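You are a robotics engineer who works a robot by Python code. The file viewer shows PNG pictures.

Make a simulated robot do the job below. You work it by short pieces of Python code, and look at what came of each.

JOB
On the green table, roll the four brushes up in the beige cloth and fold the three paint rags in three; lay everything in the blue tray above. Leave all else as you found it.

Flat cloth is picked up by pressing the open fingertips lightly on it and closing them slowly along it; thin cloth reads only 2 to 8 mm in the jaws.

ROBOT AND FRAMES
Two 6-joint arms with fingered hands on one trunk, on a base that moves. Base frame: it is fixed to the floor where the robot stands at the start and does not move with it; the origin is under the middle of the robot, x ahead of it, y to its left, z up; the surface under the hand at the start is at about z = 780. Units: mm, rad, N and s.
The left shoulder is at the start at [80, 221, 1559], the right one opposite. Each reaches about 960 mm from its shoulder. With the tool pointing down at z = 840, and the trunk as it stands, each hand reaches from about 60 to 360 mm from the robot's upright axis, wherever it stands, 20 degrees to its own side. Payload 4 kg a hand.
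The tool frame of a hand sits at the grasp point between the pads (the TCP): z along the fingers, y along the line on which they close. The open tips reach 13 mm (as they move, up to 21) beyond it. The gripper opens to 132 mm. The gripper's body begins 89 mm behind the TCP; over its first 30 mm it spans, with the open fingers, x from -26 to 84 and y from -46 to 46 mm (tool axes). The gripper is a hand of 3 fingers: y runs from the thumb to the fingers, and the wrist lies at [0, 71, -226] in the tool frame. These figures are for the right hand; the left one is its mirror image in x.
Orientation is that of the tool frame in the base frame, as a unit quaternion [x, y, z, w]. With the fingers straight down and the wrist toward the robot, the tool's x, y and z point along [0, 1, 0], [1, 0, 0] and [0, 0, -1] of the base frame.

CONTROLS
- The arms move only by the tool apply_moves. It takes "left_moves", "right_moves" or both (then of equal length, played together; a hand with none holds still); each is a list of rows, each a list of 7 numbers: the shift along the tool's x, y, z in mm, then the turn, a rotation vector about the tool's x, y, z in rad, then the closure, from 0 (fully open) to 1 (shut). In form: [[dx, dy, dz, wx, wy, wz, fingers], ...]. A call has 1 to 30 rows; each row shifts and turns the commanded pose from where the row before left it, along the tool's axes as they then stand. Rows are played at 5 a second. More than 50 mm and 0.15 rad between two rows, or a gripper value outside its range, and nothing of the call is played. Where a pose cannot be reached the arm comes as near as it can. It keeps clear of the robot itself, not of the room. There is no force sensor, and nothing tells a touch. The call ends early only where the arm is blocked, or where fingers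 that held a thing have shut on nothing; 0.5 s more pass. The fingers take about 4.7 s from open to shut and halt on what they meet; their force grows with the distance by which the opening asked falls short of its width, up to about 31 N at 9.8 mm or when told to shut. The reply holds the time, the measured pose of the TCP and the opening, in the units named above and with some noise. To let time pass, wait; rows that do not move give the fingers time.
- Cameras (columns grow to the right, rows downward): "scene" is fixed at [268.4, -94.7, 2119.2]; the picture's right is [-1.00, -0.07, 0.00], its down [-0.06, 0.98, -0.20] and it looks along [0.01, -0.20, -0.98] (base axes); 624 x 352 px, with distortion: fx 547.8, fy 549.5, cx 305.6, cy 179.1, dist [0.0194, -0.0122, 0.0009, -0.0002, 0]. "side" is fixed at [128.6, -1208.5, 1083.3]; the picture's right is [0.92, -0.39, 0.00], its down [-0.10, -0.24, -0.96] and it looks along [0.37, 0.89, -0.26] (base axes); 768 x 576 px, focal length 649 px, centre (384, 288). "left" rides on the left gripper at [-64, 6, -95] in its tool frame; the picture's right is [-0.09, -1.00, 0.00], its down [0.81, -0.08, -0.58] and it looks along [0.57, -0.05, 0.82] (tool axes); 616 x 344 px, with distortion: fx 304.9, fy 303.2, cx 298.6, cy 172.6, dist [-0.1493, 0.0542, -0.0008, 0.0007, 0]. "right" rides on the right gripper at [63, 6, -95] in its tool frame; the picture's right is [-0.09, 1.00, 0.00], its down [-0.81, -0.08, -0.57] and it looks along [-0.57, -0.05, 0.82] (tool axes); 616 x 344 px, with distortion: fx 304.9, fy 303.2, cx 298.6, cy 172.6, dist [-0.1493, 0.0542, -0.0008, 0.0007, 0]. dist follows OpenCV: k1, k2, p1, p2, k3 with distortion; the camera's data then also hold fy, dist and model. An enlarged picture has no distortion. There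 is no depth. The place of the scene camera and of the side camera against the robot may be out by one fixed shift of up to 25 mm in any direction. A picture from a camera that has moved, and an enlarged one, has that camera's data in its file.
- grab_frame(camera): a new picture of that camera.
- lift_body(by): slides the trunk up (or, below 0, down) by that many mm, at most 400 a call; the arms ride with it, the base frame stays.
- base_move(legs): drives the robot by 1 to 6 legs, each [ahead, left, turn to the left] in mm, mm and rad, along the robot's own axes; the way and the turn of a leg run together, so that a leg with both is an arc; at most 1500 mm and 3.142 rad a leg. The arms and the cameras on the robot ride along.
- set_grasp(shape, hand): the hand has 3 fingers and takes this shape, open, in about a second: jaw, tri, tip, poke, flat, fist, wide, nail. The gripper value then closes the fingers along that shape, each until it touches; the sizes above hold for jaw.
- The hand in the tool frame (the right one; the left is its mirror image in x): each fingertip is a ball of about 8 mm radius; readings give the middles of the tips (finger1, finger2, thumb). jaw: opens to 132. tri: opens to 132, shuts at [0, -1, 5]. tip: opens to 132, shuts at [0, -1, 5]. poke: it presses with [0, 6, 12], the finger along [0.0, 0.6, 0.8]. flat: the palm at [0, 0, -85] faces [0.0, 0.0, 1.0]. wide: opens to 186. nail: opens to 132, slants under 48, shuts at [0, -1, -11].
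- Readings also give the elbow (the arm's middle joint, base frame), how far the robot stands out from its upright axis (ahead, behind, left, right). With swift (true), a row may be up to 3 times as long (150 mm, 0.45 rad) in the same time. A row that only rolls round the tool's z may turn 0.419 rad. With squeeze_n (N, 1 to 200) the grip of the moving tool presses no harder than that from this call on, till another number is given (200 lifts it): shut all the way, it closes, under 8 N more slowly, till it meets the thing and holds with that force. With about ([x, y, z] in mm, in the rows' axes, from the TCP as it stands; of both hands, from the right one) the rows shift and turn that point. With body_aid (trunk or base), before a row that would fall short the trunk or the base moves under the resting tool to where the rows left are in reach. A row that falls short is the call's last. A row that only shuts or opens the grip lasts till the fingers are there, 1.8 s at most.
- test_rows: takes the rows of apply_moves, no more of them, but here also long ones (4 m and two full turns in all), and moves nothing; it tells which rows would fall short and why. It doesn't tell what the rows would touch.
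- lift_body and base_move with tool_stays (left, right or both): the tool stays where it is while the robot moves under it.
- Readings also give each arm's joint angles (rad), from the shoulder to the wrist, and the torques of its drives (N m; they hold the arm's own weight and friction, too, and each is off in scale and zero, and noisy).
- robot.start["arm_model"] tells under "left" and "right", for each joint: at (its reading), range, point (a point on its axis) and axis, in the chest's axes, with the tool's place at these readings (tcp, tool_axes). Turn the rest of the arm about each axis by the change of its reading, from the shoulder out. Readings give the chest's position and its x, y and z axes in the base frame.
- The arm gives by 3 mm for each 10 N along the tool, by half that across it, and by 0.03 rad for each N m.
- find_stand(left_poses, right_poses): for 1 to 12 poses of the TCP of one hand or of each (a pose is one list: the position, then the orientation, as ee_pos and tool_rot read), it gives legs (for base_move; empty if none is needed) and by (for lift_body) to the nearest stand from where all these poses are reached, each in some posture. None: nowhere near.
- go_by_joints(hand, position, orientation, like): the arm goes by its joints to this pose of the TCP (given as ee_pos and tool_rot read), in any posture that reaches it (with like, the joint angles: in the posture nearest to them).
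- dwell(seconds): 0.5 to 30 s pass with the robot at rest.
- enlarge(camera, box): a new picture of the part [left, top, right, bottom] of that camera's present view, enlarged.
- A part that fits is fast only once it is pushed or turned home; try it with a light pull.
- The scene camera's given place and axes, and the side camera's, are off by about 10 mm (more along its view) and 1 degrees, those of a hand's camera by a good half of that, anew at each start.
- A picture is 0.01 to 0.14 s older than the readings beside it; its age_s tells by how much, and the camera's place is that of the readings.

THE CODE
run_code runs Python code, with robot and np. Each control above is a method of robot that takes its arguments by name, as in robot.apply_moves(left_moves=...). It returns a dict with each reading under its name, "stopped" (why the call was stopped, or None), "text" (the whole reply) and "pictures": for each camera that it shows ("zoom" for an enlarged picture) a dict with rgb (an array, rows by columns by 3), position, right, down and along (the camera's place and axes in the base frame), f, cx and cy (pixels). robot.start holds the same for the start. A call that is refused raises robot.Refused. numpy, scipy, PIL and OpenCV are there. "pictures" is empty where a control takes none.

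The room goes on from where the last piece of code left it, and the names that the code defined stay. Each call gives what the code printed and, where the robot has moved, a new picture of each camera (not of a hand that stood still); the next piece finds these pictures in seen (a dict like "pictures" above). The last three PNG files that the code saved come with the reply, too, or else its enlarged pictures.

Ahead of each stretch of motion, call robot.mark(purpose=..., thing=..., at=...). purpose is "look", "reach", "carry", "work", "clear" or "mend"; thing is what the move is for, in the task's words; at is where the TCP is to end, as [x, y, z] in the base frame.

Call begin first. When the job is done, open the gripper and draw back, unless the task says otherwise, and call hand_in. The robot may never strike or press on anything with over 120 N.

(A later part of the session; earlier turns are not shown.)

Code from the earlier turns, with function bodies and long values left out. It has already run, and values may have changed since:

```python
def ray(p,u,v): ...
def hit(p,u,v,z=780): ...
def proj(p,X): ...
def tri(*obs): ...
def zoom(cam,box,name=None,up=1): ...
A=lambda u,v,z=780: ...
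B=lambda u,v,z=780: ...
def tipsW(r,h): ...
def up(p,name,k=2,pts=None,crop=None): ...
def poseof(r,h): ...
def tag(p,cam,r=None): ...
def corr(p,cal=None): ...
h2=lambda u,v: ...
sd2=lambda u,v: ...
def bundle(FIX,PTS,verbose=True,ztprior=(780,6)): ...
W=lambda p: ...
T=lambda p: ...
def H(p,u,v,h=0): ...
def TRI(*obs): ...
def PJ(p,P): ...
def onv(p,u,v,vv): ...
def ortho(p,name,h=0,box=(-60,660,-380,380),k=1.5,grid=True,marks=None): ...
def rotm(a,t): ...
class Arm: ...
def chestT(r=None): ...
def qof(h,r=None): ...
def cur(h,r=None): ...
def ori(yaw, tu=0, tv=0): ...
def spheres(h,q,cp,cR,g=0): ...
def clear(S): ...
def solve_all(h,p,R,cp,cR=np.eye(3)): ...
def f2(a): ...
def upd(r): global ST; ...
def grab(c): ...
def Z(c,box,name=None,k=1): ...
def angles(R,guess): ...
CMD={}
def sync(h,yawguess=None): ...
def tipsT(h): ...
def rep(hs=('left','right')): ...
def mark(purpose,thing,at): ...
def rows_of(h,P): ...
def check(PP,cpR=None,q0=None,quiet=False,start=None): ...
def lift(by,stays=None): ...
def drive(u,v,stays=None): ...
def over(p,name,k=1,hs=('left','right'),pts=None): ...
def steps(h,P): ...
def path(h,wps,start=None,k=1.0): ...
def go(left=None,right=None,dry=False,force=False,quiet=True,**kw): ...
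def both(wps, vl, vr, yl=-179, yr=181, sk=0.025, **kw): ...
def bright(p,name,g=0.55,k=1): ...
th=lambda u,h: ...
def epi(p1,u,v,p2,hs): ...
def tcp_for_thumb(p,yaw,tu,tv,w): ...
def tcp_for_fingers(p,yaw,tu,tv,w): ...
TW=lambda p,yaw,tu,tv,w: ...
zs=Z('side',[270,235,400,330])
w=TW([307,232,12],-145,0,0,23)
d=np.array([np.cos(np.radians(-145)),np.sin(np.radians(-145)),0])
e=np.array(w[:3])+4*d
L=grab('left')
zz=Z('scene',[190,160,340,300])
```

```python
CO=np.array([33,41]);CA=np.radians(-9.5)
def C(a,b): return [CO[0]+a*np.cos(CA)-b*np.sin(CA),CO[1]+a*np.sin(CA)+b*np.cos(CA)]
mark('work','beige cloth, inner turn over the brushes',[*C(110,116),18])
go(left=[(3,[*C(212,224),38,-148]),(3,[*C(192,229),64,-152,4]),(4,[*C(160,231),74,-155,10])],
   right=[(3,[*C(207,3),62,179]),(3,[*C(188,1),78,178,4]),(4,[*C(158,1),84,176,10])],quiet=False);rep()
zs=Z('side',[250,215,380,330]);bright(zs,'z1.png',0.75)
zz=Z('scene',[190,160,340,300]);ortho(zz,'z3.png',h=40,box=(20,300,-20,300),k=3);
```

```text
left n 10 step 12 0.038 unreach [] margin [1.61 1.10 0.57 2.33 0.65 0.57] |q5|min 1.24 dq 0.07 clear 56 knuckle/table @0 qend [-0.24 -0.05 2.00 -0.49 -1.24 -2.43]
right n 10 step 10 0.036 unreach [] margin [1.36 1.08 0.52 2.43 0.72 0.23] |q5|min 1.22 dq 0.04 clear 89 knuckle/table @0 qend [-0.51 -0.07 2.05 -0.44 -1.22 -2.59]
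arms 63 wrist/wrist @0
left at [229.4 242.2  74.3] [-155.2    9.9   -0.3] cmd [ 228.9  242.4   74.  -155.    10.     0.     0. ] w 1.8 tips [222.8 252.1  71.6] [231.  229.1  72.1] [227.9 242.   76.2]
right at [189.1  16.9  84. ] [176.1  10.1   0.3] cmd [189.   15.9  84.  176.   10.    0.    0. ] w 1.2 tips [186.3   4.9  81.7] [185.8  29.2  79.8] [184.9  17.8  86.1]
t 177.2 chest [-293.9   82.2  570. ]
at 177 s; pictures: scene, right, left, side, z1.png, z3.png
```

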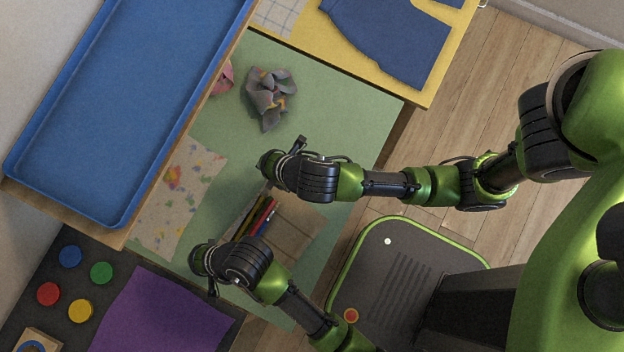

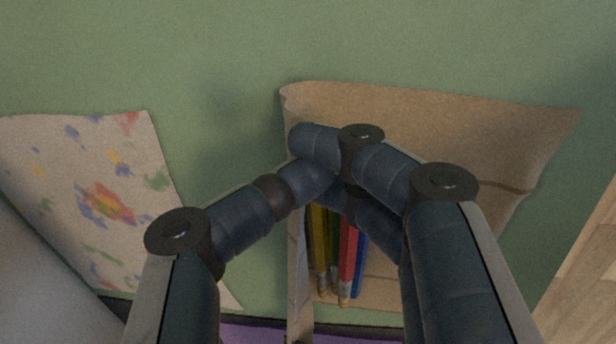

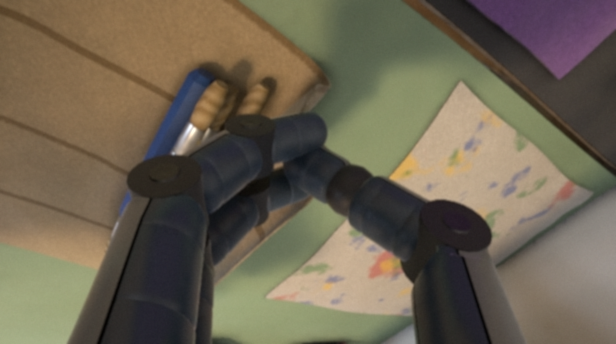

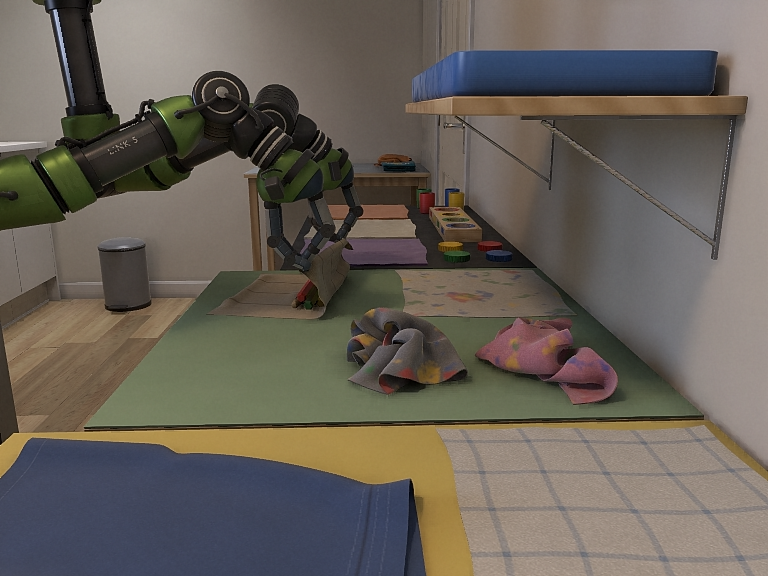

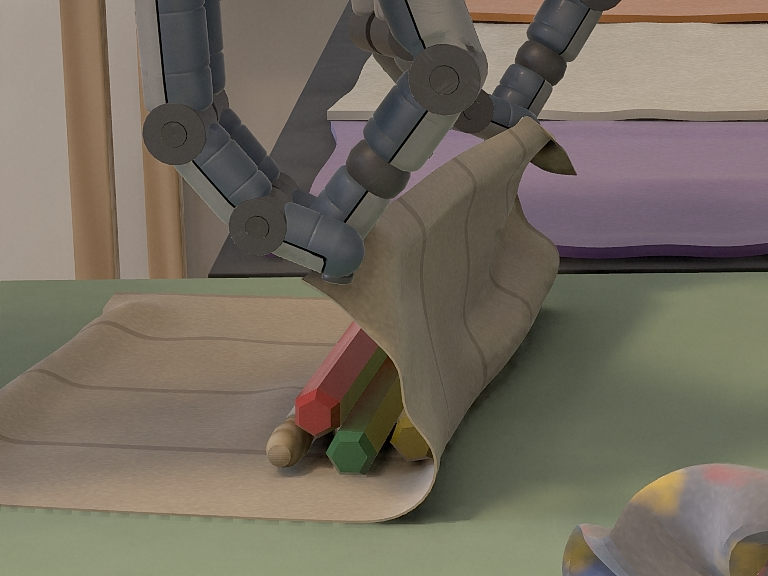

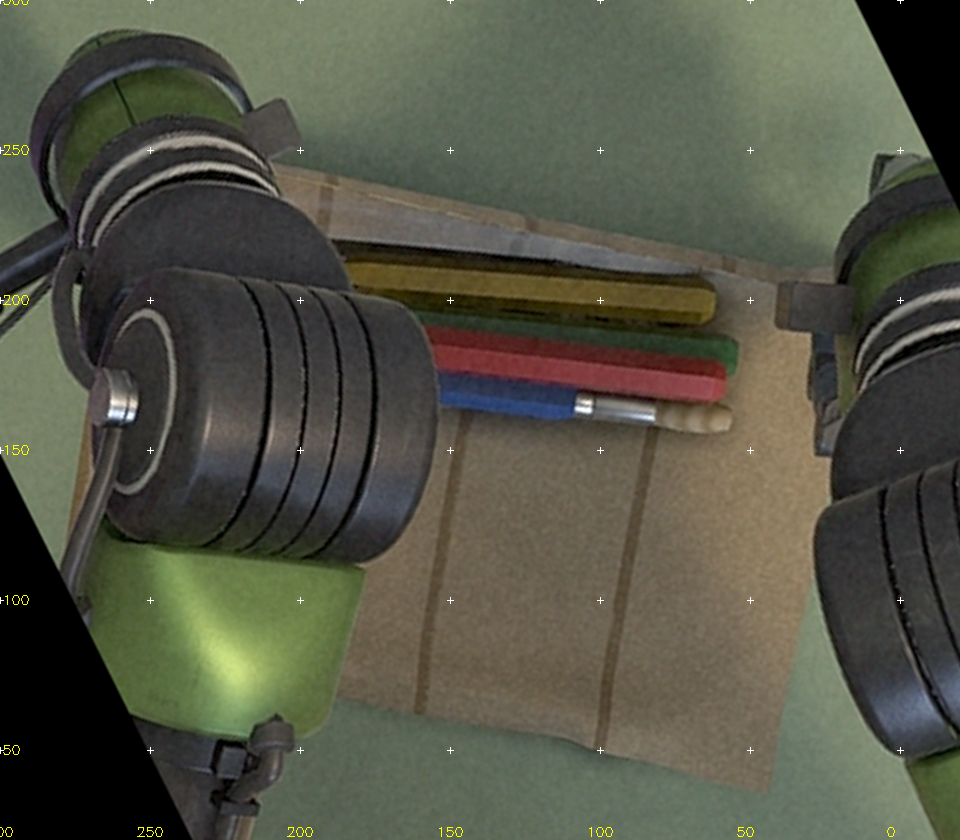

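```python
go(left=[(3,[*C(138,230),62,-158,14]),(3,[*C(121,230),42,-160,16]),(3,[*C(114,231),20,-162,16])],
   right=[(3,[*C(134,2),68,175,14]),(3,[*C(116,2),44,174,16]),(3,[*C(108,2),19,173,16])],quiet=False);rep()
zs=Z('side',[235,250,345,330]);bright(zs,'z1.png',0.75)
zl=Z('left',[130,20,450,344]);bright(zl,'z2.png',0.7,2)
```

```text
left n 9 step 10 0.037 unreach [] margin [1.61 0.88 0.51 2.32 0.79 0.58] |q5|min 0.91 dq 0.05 clear 46 knuckle/table @8 qend [-0.25 -0.27 2.01 -0.54 -0.91 -2.38]
right n 9 step 12 0.031 unreach [] margin [1.21 0.90 0.50 2.16 0.81 0.43] |q5|min 1.03 dq 0.06 clear 45 knuckle/table @8 qend [-0.66 -0.25 1.98 -0.70 -1.03 -2.22]
arms 79 wrist/wrist @0
left at [183.5 249.3  21.8] [-162.    16.3   -0. ] cmd [ 183.6  250.    20.  -162.    16.     0.     0. ] w 2.0 tips [178.4 259.9  18.7] [184.9 236.6  19.9] [181.8 249.2  23.5]
right at [139.3  26.1  18.7] [173.   16.    0.2] cmd [139.8  25.1  19.  173.   16.    0.    0. ] w 1.2 tips [136.1  14.3  15.9] [137.9  38.6  15.6] [136.7  26.5  21.1]
t 179.5 chest [-295.2   81.9  570.1]
at 180 s; pictures: scene, right, left, side, z1.png, z2.png
```

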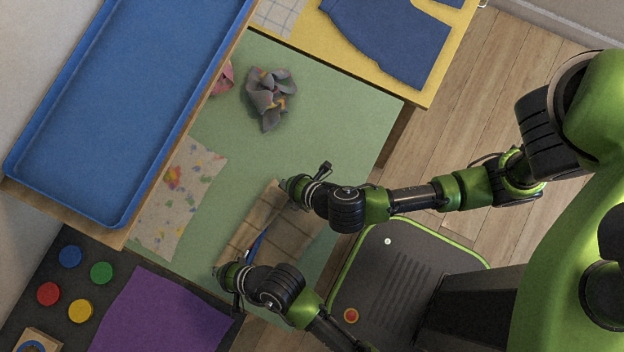

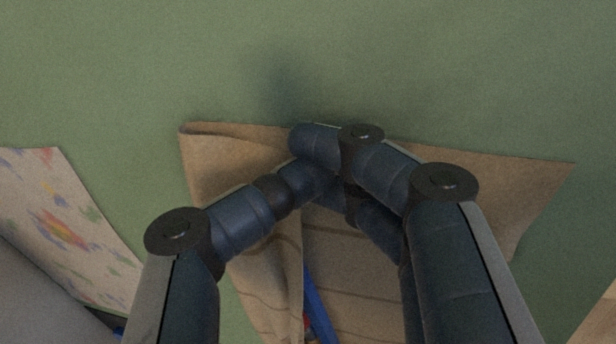

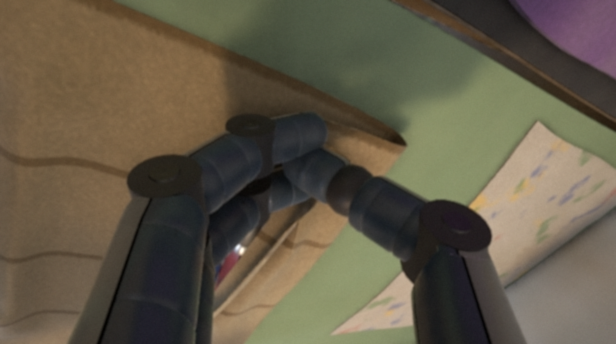

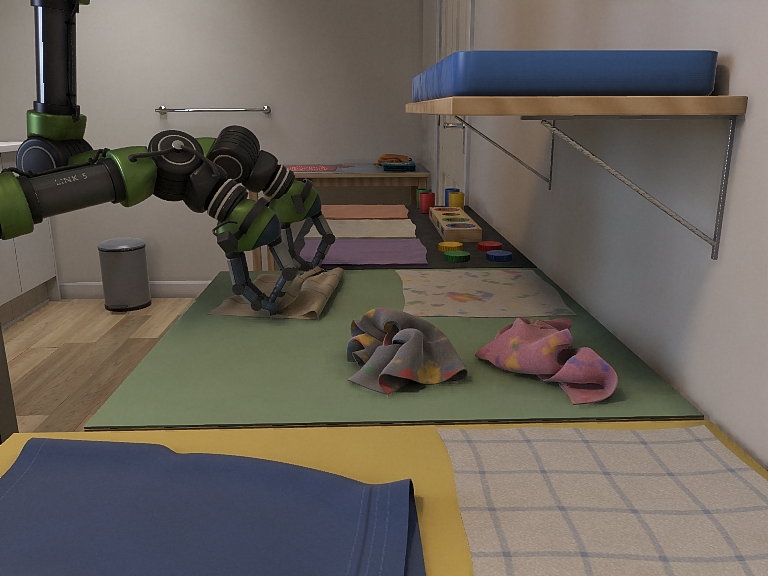

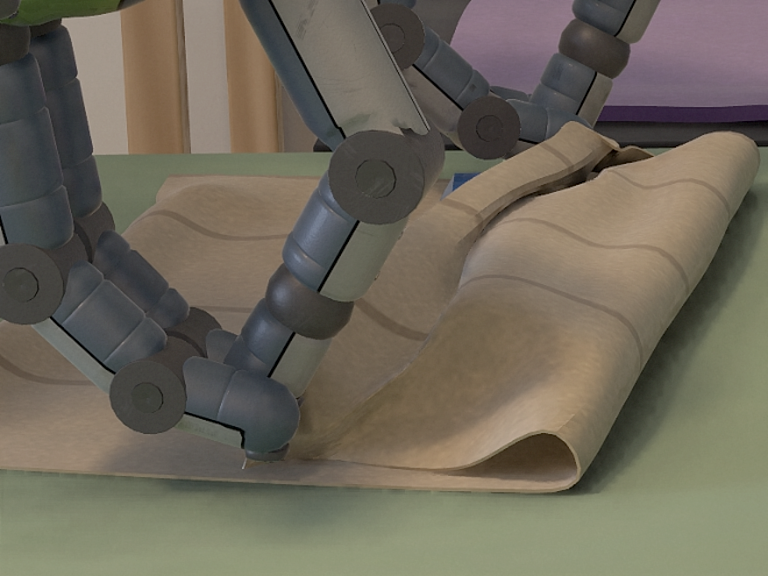

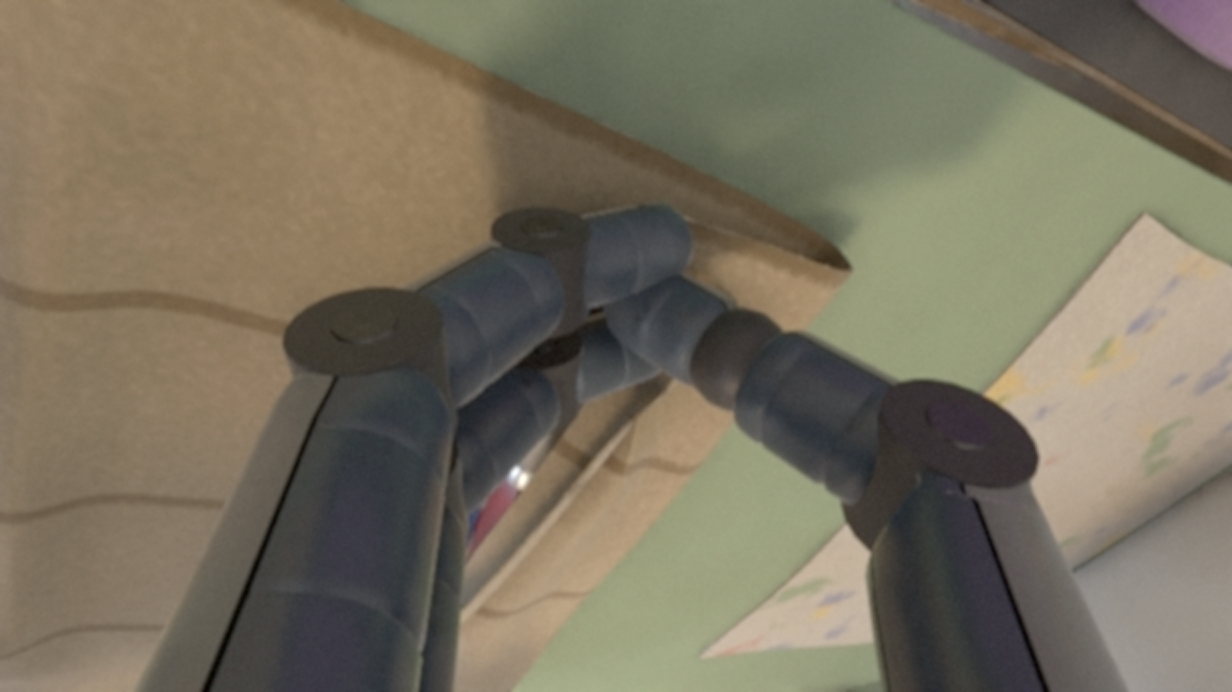

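```python
try: go(left=[(5,[*C(100,230),21,-162,16])],right=[(5,[*C(96,4),19,173,16])])
except Exception as e: print(e)
rep()
zs=Z('side',[235,250,345,330]);bright(zs,'z1.png',0.75)
zz=Z('scene',[190,160,340,300]);ortho(zz,'z3.png',h=20,box=(20,300,-20,300),k=3);
```

```text
left at [170.1 250.9  21.7] [-162.1   16.2   -0.1] cmd [ 169.6  251.3   21.  -162.    16.     0.     0. ] w 1.8 tips [165.  261.5  18.6] [172.6 238.5  20.6] [168.4 250.8  23.4]
right at [128.4  29.5  19. ] [173.   16.    0.2] cmd [128.3  29.1  19.  173.   16.    0.    0. ] w 1.2 tips [125.1  17.7  16.2] [127.   42.1  15.9] [125.8  29.9  21.4]
t 180.9 chest [-295.   82.  570.]
at 181 s; pictures: scene, right, left, side, z1.png, z3.png
```

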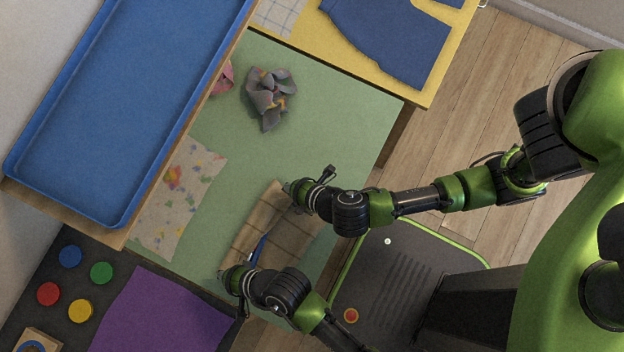

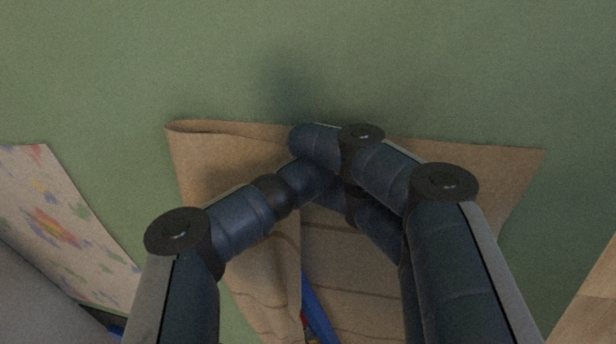

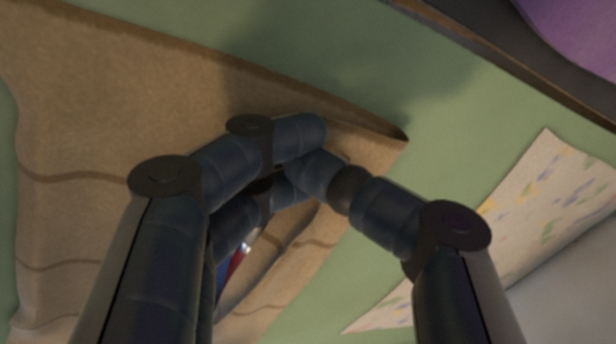

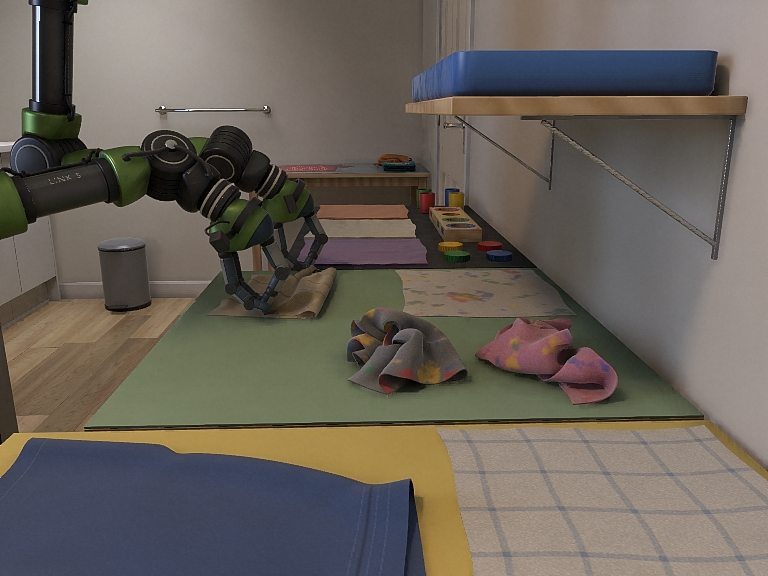

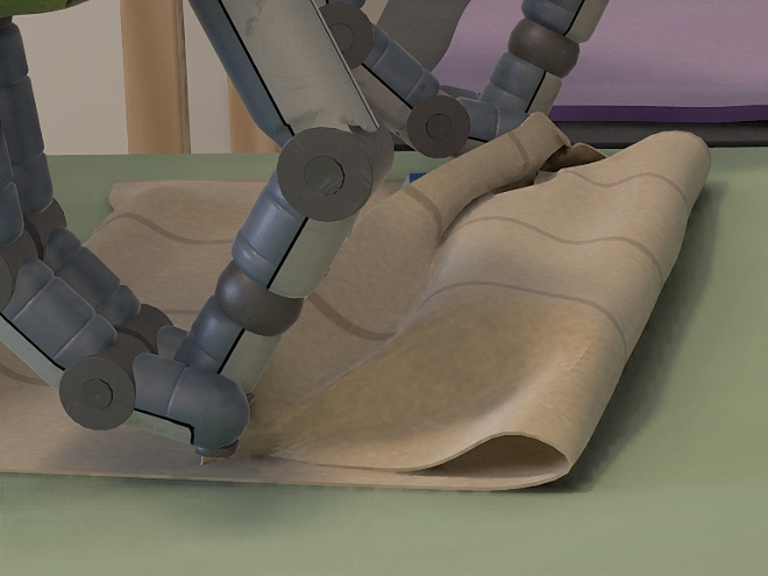

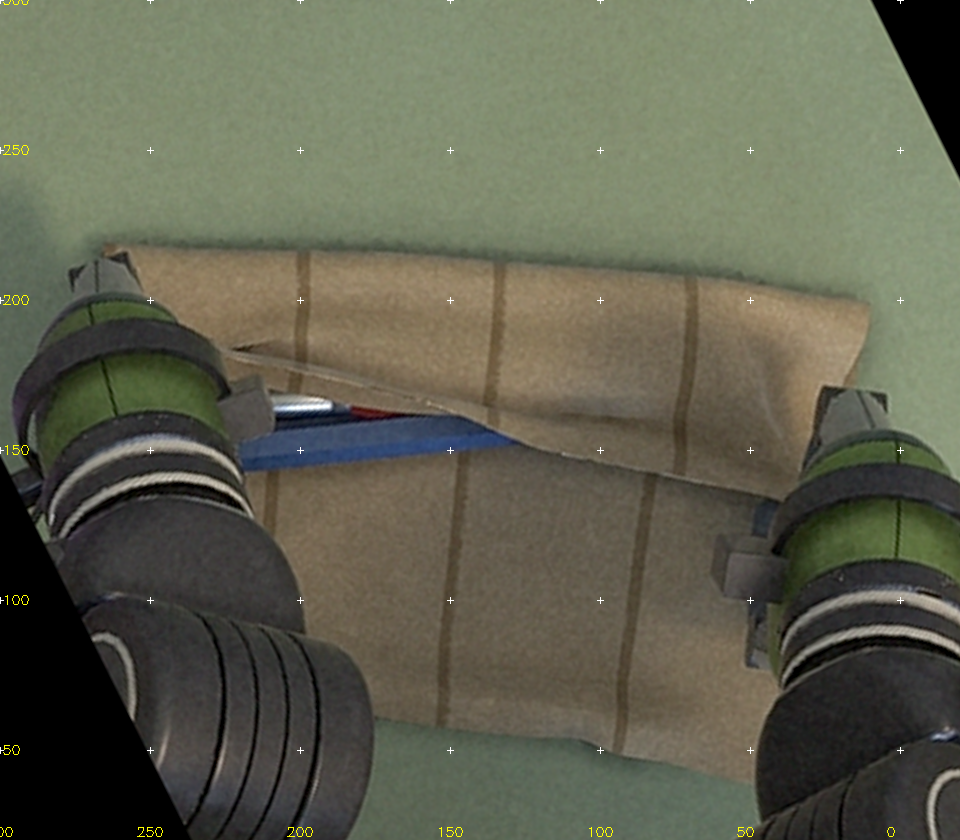

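```python
mark('clear','beige cloth, inner turn',[*C(50,116),50])
go(left=[(3,[166,251,35,-162,12]),(4,[152,249,36,-164,8,0,16]),(4,[118,250,46,-168,2,0,23])],
   right=[(3,[127,29,20,173,14]),(4,[116,30,24,173,8,0,16]),(4,[95,36,44,173,2,0,23])],quiet=False);rep()
zs=Z('side',[235,250,345,330]);bright(zs,'z1.png',0.75)
zz=Z('scene',[190,160,340,300]);ortho(zz,'z3.png',h=15,box=(20,300,-20,300),k=3);
```

```text
left n 11 step 12 0.042 unreach [] margin [1.61 0.85 0.39 2.33 0.79 0.34] |q5|min 0.94 dq 0.05 clear 51 knuckle/table @0 qend [-0.24 -0.30 2.18 -0.32 -1.22 -2.66]
right n 11 step 10 0.034 unreach [] margin [1.18 0.89 0.48 2.15 0.66 0.61] |q5|min 1.06 dq 0.05 clear 45 knuckle/table @0 qend [-0.67 -0.20 2.09 -0.50 -1.35 -2.39]
arms 74 wrist/wrist @10
left at [118.6 250.4  46.1] [-168.     2.2   -0. ] cmd [ 118.  250.   46. -168.    2.    0.   23.] w 22.6 tips [ 97.2 258.   40.2] [102.2 234.7  40.4] [138.2 255.1  43. ]
right at [94.8 36.3 44.1] [172.8   2.1  -0.1] cmd [ 95.  36.  44. 173.   2.   0.  23.] w 22.8 tips [74.5 26.7 38. ] [77.4 50.2 38.2] [114.8  33.8  40.6]
t 183.5 chest [-294.7   82.4  570. ]
at 183 s; pictures: scene, right, left, side, z1.png, z3.png
```

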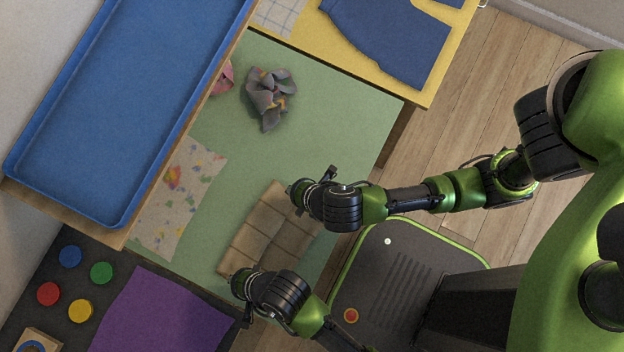

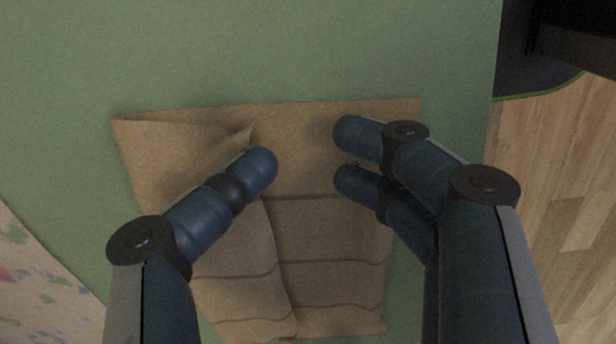

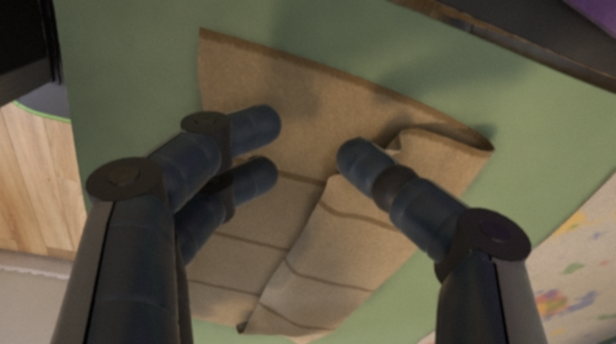

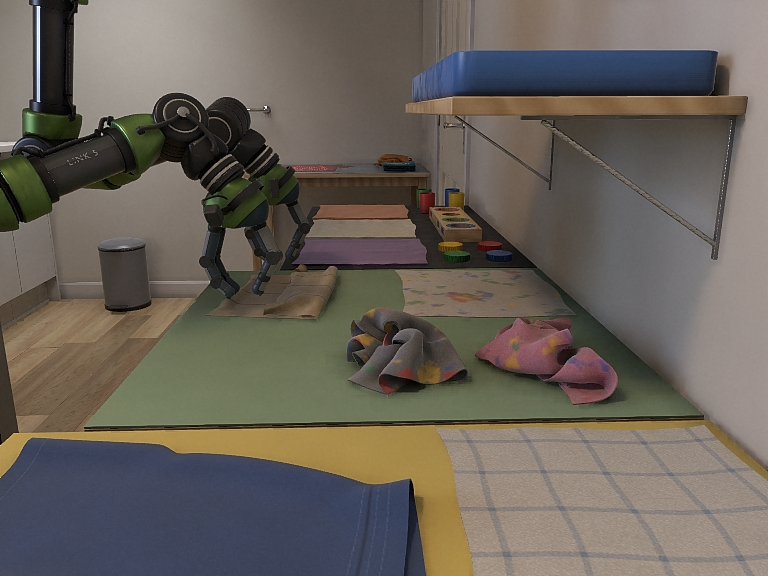

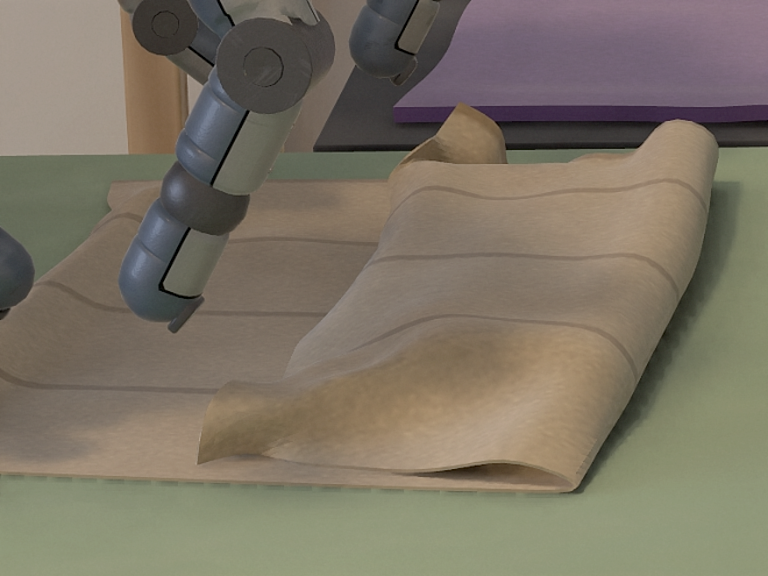

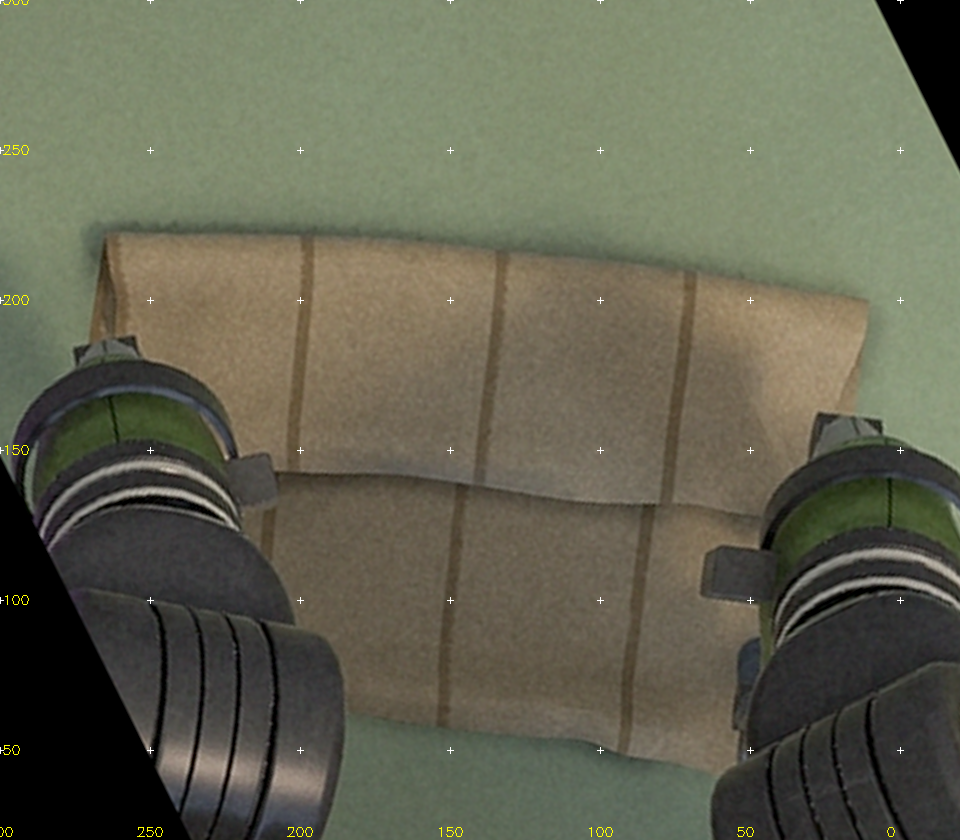

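```python
mark('work','beige cloth, gather the brushes tight',[190,140,17])
go(left=[(9,[175,203,48,-180,0,0,78]),(4,[178,203,17,-180,0,0,78])],right=[(9,[172,76,48,175.5,0,0,64]),(4,[175,76,17,175.5,0,0,64])],quiet=False);rep()
zs=Z('side',[235,250,345,330]);bright(zs,'z1.png',0.75)
```

```text
left n 13 step 12 0.035 unreach [] margin [1.58 0.86 0.39 2.54 0.76 0.16] |q5|min 1.16 dq 0.03 clear 55 knuckle/table @12 qend [-0.28 -0.11 1.94 -0.21 -1.16 -2.82]
right n 13 step 14 0.009 unreach [] margin [1.20 0.96 0.49 2.37 0.65 0.51] |q5|min 1.26 dq 0.04 clear 55 knuckle/table @12 qend [-0.61 0.04 1.78 -0.43 -1.26 -2.45]
arms 1 wrist/wrist @8
Traceback (most recent call last):
  File "code78", line 3, in <module>
    go(left=[(9,[175,203,48,-180,0,0,78]),(4,[178,203,17,-180,0,0,78])],right=[(9,[172,76,48,175.5,0,0,64]),(4,[175,76,17,175.5,0,0,64])],quiet=False);rep()
    ~~^^^^^^^^^^^^^^^^^^^^^^^^^^^^^^^^^^^^^^^^^^^^^^^^^^^^^^^^^^^^^^^^^^^^^^^^^^^^^^^^^^^^^^^^^^^^^^^^^^^^^^^^^^^^^^^^^^^^^^^^^^^^^^^^^^^^^^^^^^^^^^^^
  File "code30", line 24, in go
    if not ok and not force: raise Exception('check failed')
                             ^^^^^^^^^^^^^^^^^^^^^^^^^^^^^^^
Exception: check failed
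at 183 s; pictures: none, as the robot has not moved
```

```python
go(left=[(9,[175,208,48,-181,0,0,78]),(4,[178,208,17,-181,0,0,78])],right=[(9,[172,70,48,177,0,0,64]),(4,[175,70,17,177,0,0,64])],quiet=False);rep()
zs=Z('side',[235,250,345,330]);bright(zs,'z1.png',0.75)
```

```text
left n 13 step 12 0.038 unreach [] margin [1.60 0.86 0.39 2.54 0.76 0.13] |q5|min 1.15 dq 0.03 clear 55 knuckle/table @12 qend [-0.27 -0.12 1.94 -0.19 -1.15 -2.86]
right n 13 step 14 0.013 unreach [] margin [1.20 0.96 0.48 2.37 0.66 0.47] |q5|min 1.25 dq 0.04 clear 55 knuckle/table @12 qend [-0.59 0.03 1.79 -0.41 -1.25 -2.49]
arms 14 wrist/wrist @8
left at [178.1 208.1  16.7] [-180.9    0.2   -0.1] cmd [ 178.  208.   17. -181.    0.    0.   78.] w 78.0 tips [131.3 220.8  11.7] [131.3 196.8  11.2] [226.1 207.4  12.9]
right at [174.8  70.8  16.5] [176.8   0.2   0.3] cmd [175.  70.  17. 177.   0.   0.  64.] w 63.6 tips [134.8  61.4  12.4] [135.7  85.4  11. ] [215.5  69.   12.4]
t 186.5 chest [-293.9   82.4  570. ]
at 187 s; pictures: scene, right, left, side, z1.png
```

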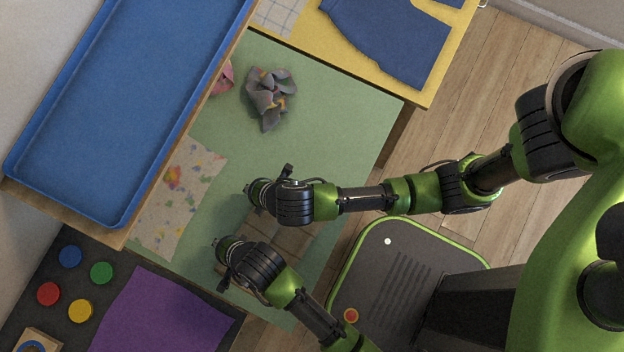

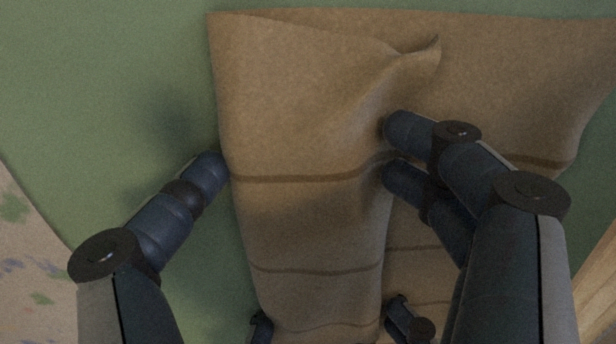

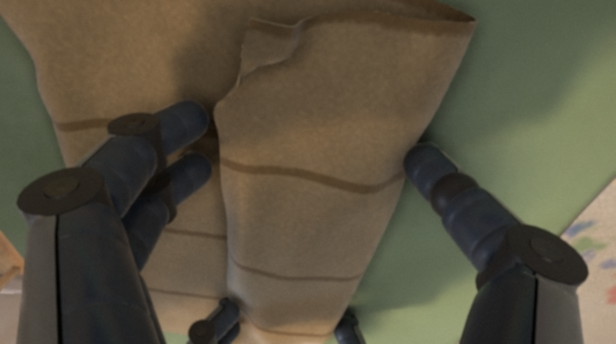

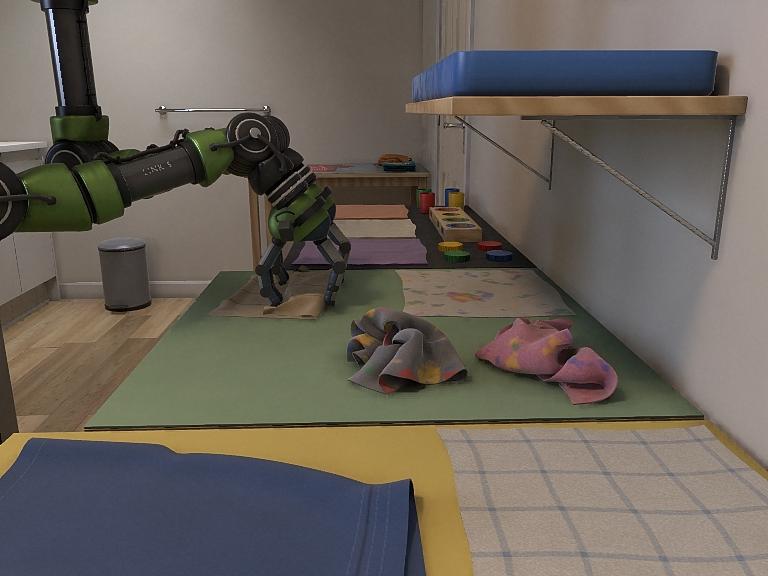

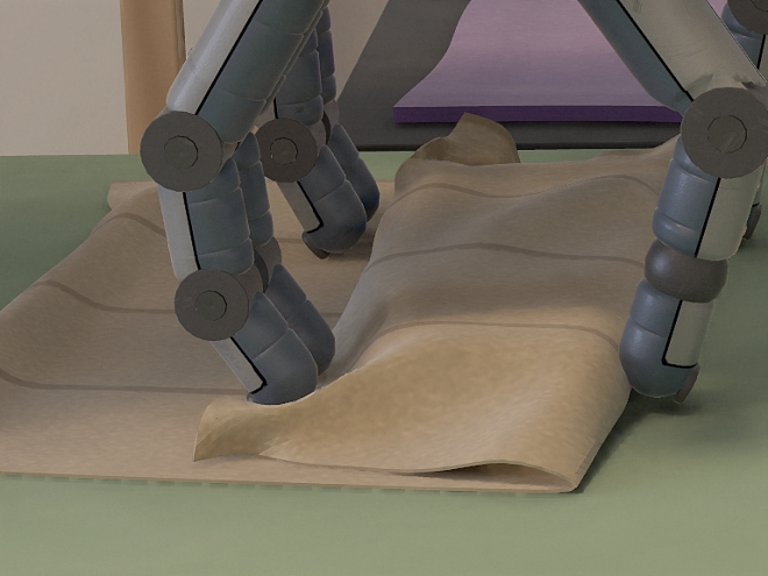

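```python
go(left=[(10,[197,208,18,-181,0,0,40])],right=[(10,[187,69.5,18,177,0,0,40])],squeeze_n=8);rep()
zs=Z('side',[235,250,345,330]);bright(zs,'z1.png',0.75)
```

```text
left at [196.7 208.2  17.7] [-180.9    0.1   -0.1] cmd [ 197.  208.   18. -181.    0.    0.   40.] w 41.2 tips [167.8 220.4  12.3] [167.5 196.9  12.9] [225.2 208.1  13.7]
right at [186.4  70.1  18.2] [176.8   0.2   0.1] cmd [187.   69.5  18.  177.    0.    0.   40. ] w 41.2 tips [157.7  60.3  12.9] [159.8  83.2  13.2] [215.1  68.6  14.4]
t 189.5 chest [-294.    82.3  570. ]
at 189 s; pictures: scene, right, left, side, z1.png
```

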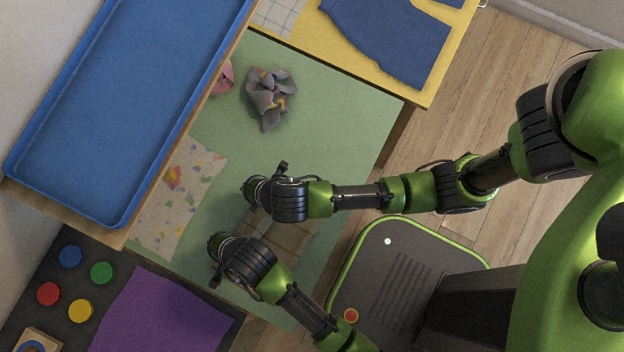

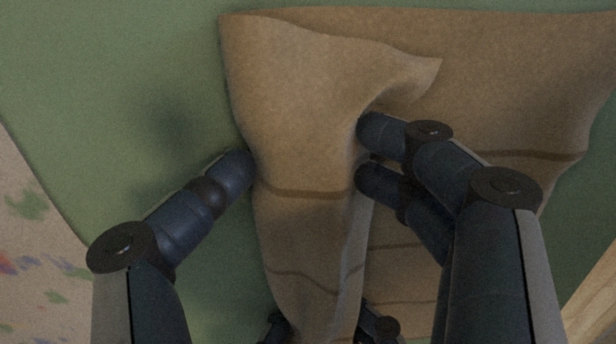

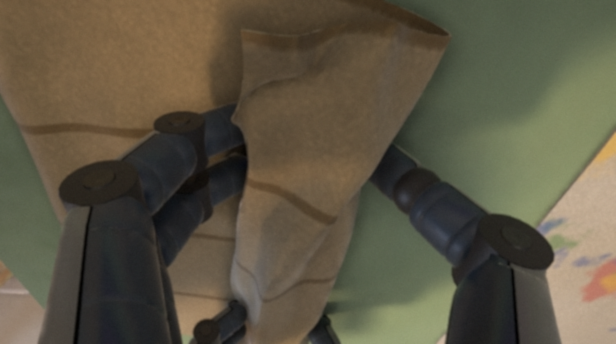

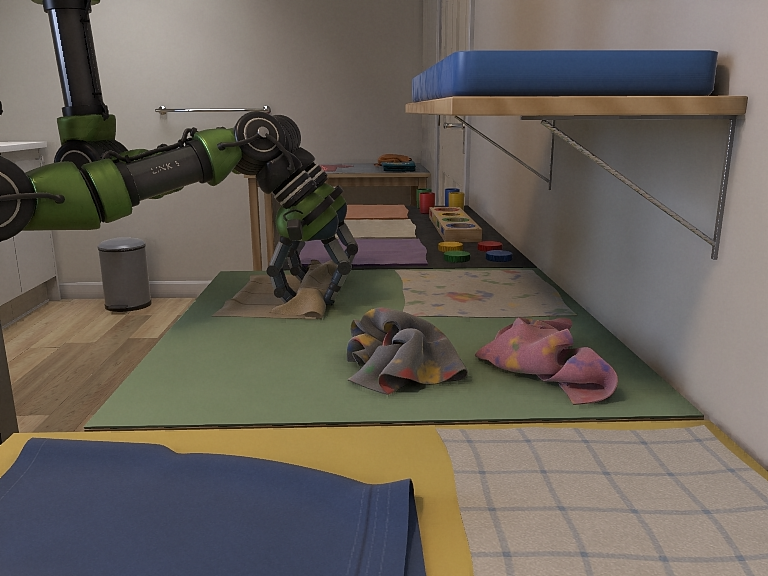

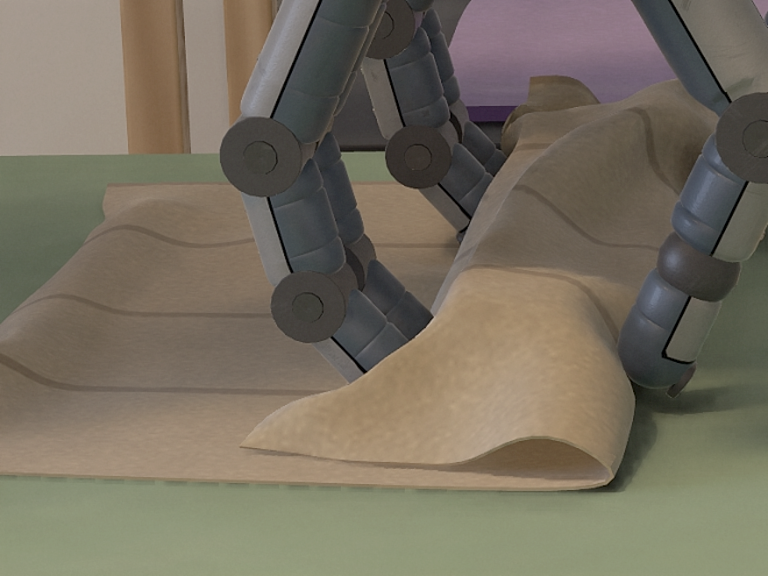

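```python
go(left=[(4,[200.5,208,18,-181,0,0,32])],right=[(4,[190.5,69.5,18,177,0,0,32])],squeeze_n=8);rep()
zs=Z('side',[250,245,360,325]);bright(zs,'z1.png',0.75)
zl=Z('left',[150,0,480,344]);bright(zl,'z2.png',0.7,2)
zr=Z('right',[150,0,480,344]);bright(zr,'z3.png',0.7,2)
```

```text
left at [199.4 208.   18. ] [-180.9    0.1   -0.1] cmd [ 200.5  208.    18.  -181.     0.     0.    32. ] w 39.2 tips [172.4 220.8  12.6] [170.9 196.4  12.8] [226.3 207.8  13.4]
right at [189.4  70.   18.8] [176.8   0.2   0.1] cmd [190.5  69.5  18.  177.    0.    0.   32. ] w 40.0 tips [161.9  59.9  13.2] [163.2  83.7  13.1] [217.6  68.9  15.4]
t 190.9 chest [-294.4   82.3  570. ]
at 191 s; pictures: scene, side, z1.png, z2.png, z3.png
```

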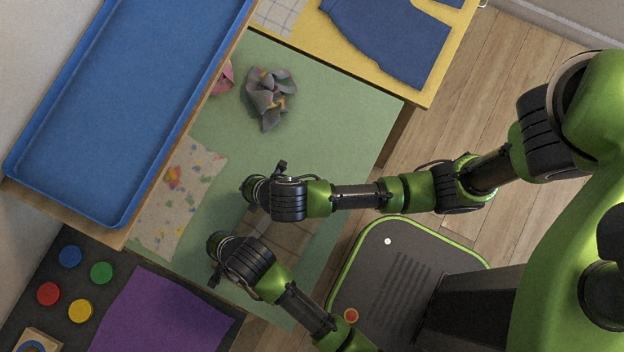

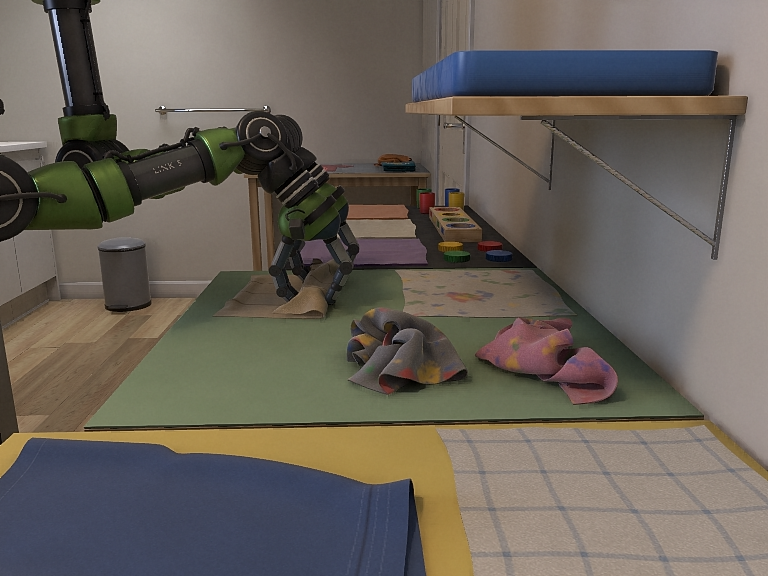

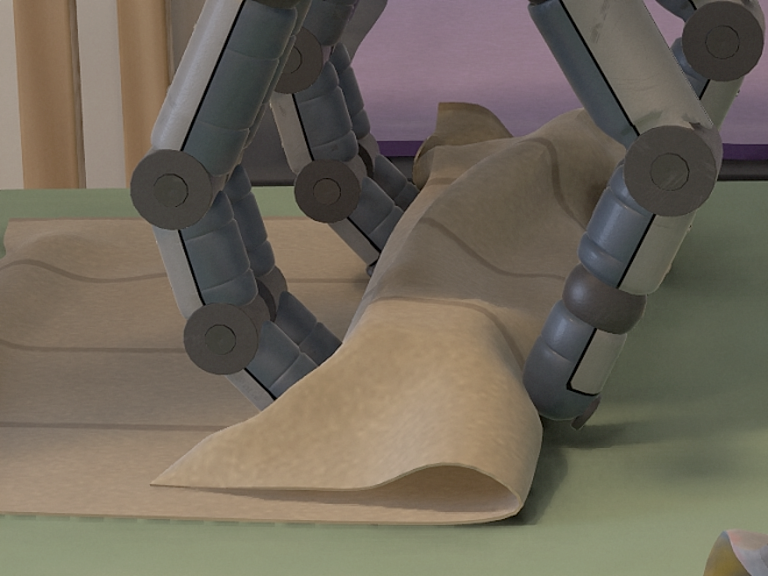

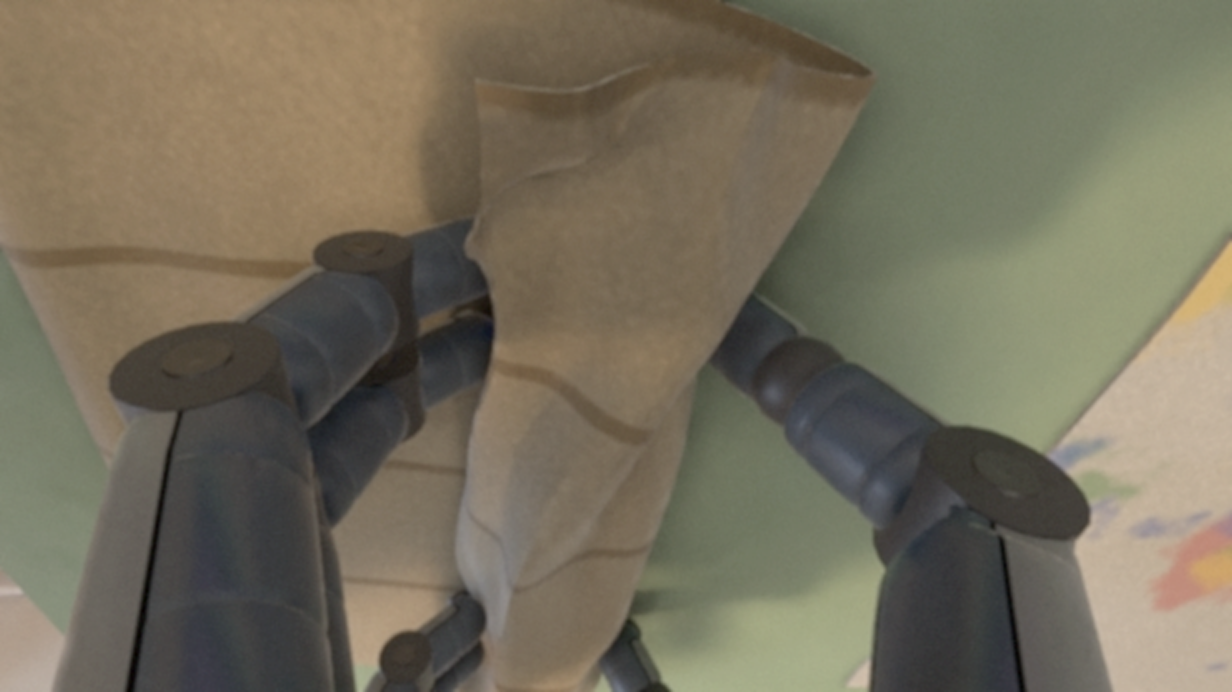

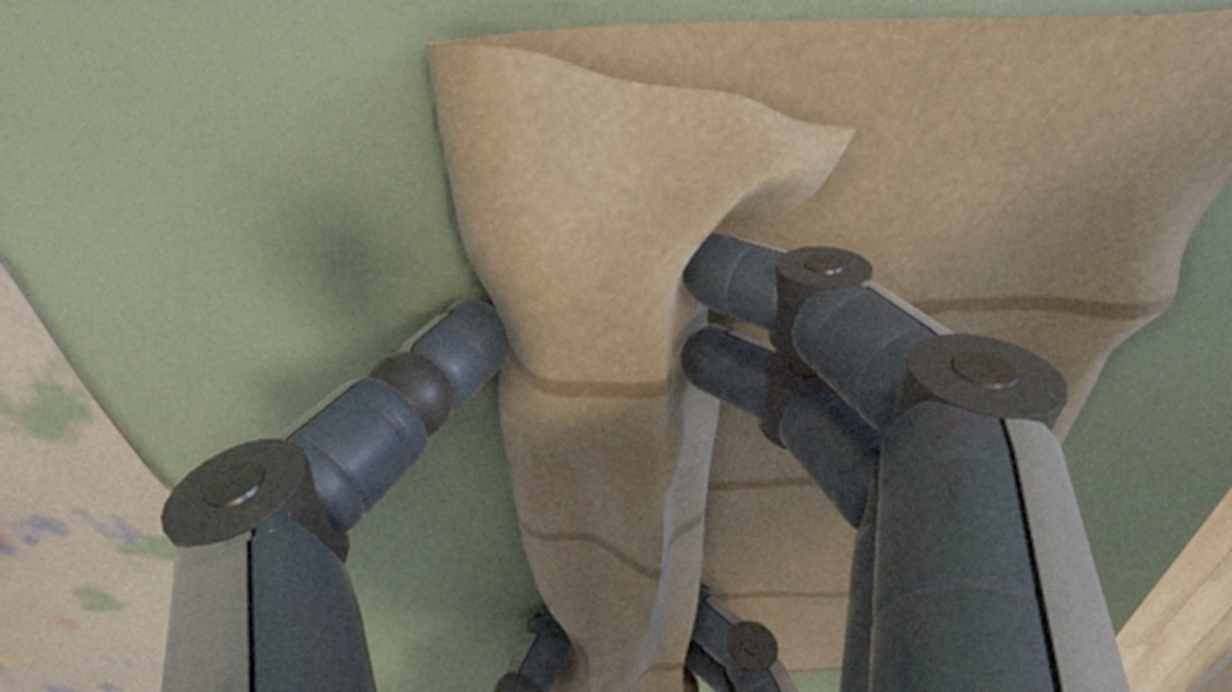

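```python
import inspect
print(CMD)
rep()
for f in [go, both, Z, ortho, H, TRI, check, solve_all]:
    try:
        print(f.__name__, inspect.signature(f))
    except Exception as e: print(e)
ps=Z('scene',[190,160,340,300],'a.png',5)
pd=Z('side',[215,235,365,345],'b.png',5)
```

```text
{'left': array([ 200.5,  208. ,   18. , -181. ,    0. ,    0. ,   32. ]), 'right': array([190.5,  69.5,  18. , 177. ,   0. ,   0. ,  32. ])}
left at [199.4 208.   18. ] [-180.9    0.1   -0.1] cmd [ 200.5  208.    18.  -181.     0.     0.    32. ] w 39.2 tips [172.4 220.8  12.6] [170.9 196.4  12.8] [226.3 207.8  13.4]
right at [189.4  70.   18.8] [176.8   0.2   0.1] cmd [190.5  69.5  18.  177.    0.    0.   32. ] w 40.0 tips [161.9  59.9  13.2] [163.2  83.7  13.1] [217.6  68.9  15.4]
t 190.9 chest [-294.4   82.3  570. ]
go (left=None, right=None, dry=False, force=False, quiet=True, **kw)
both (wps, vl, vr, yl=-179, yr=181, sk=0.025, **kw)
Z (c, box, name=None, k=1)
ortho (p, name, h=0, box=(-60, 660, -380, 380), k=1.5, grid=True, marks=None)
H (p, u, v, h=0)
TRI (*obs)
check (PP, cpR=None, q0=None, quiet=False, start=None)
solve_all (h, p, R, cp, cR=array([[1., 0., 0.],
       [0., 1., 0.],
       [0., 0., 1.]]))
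at 191 s; pictures: none, as the robot has not moved
```

View /tmp/a.png

```text
The path /tmp/a.png does not exist. Please provide a valid path.
```

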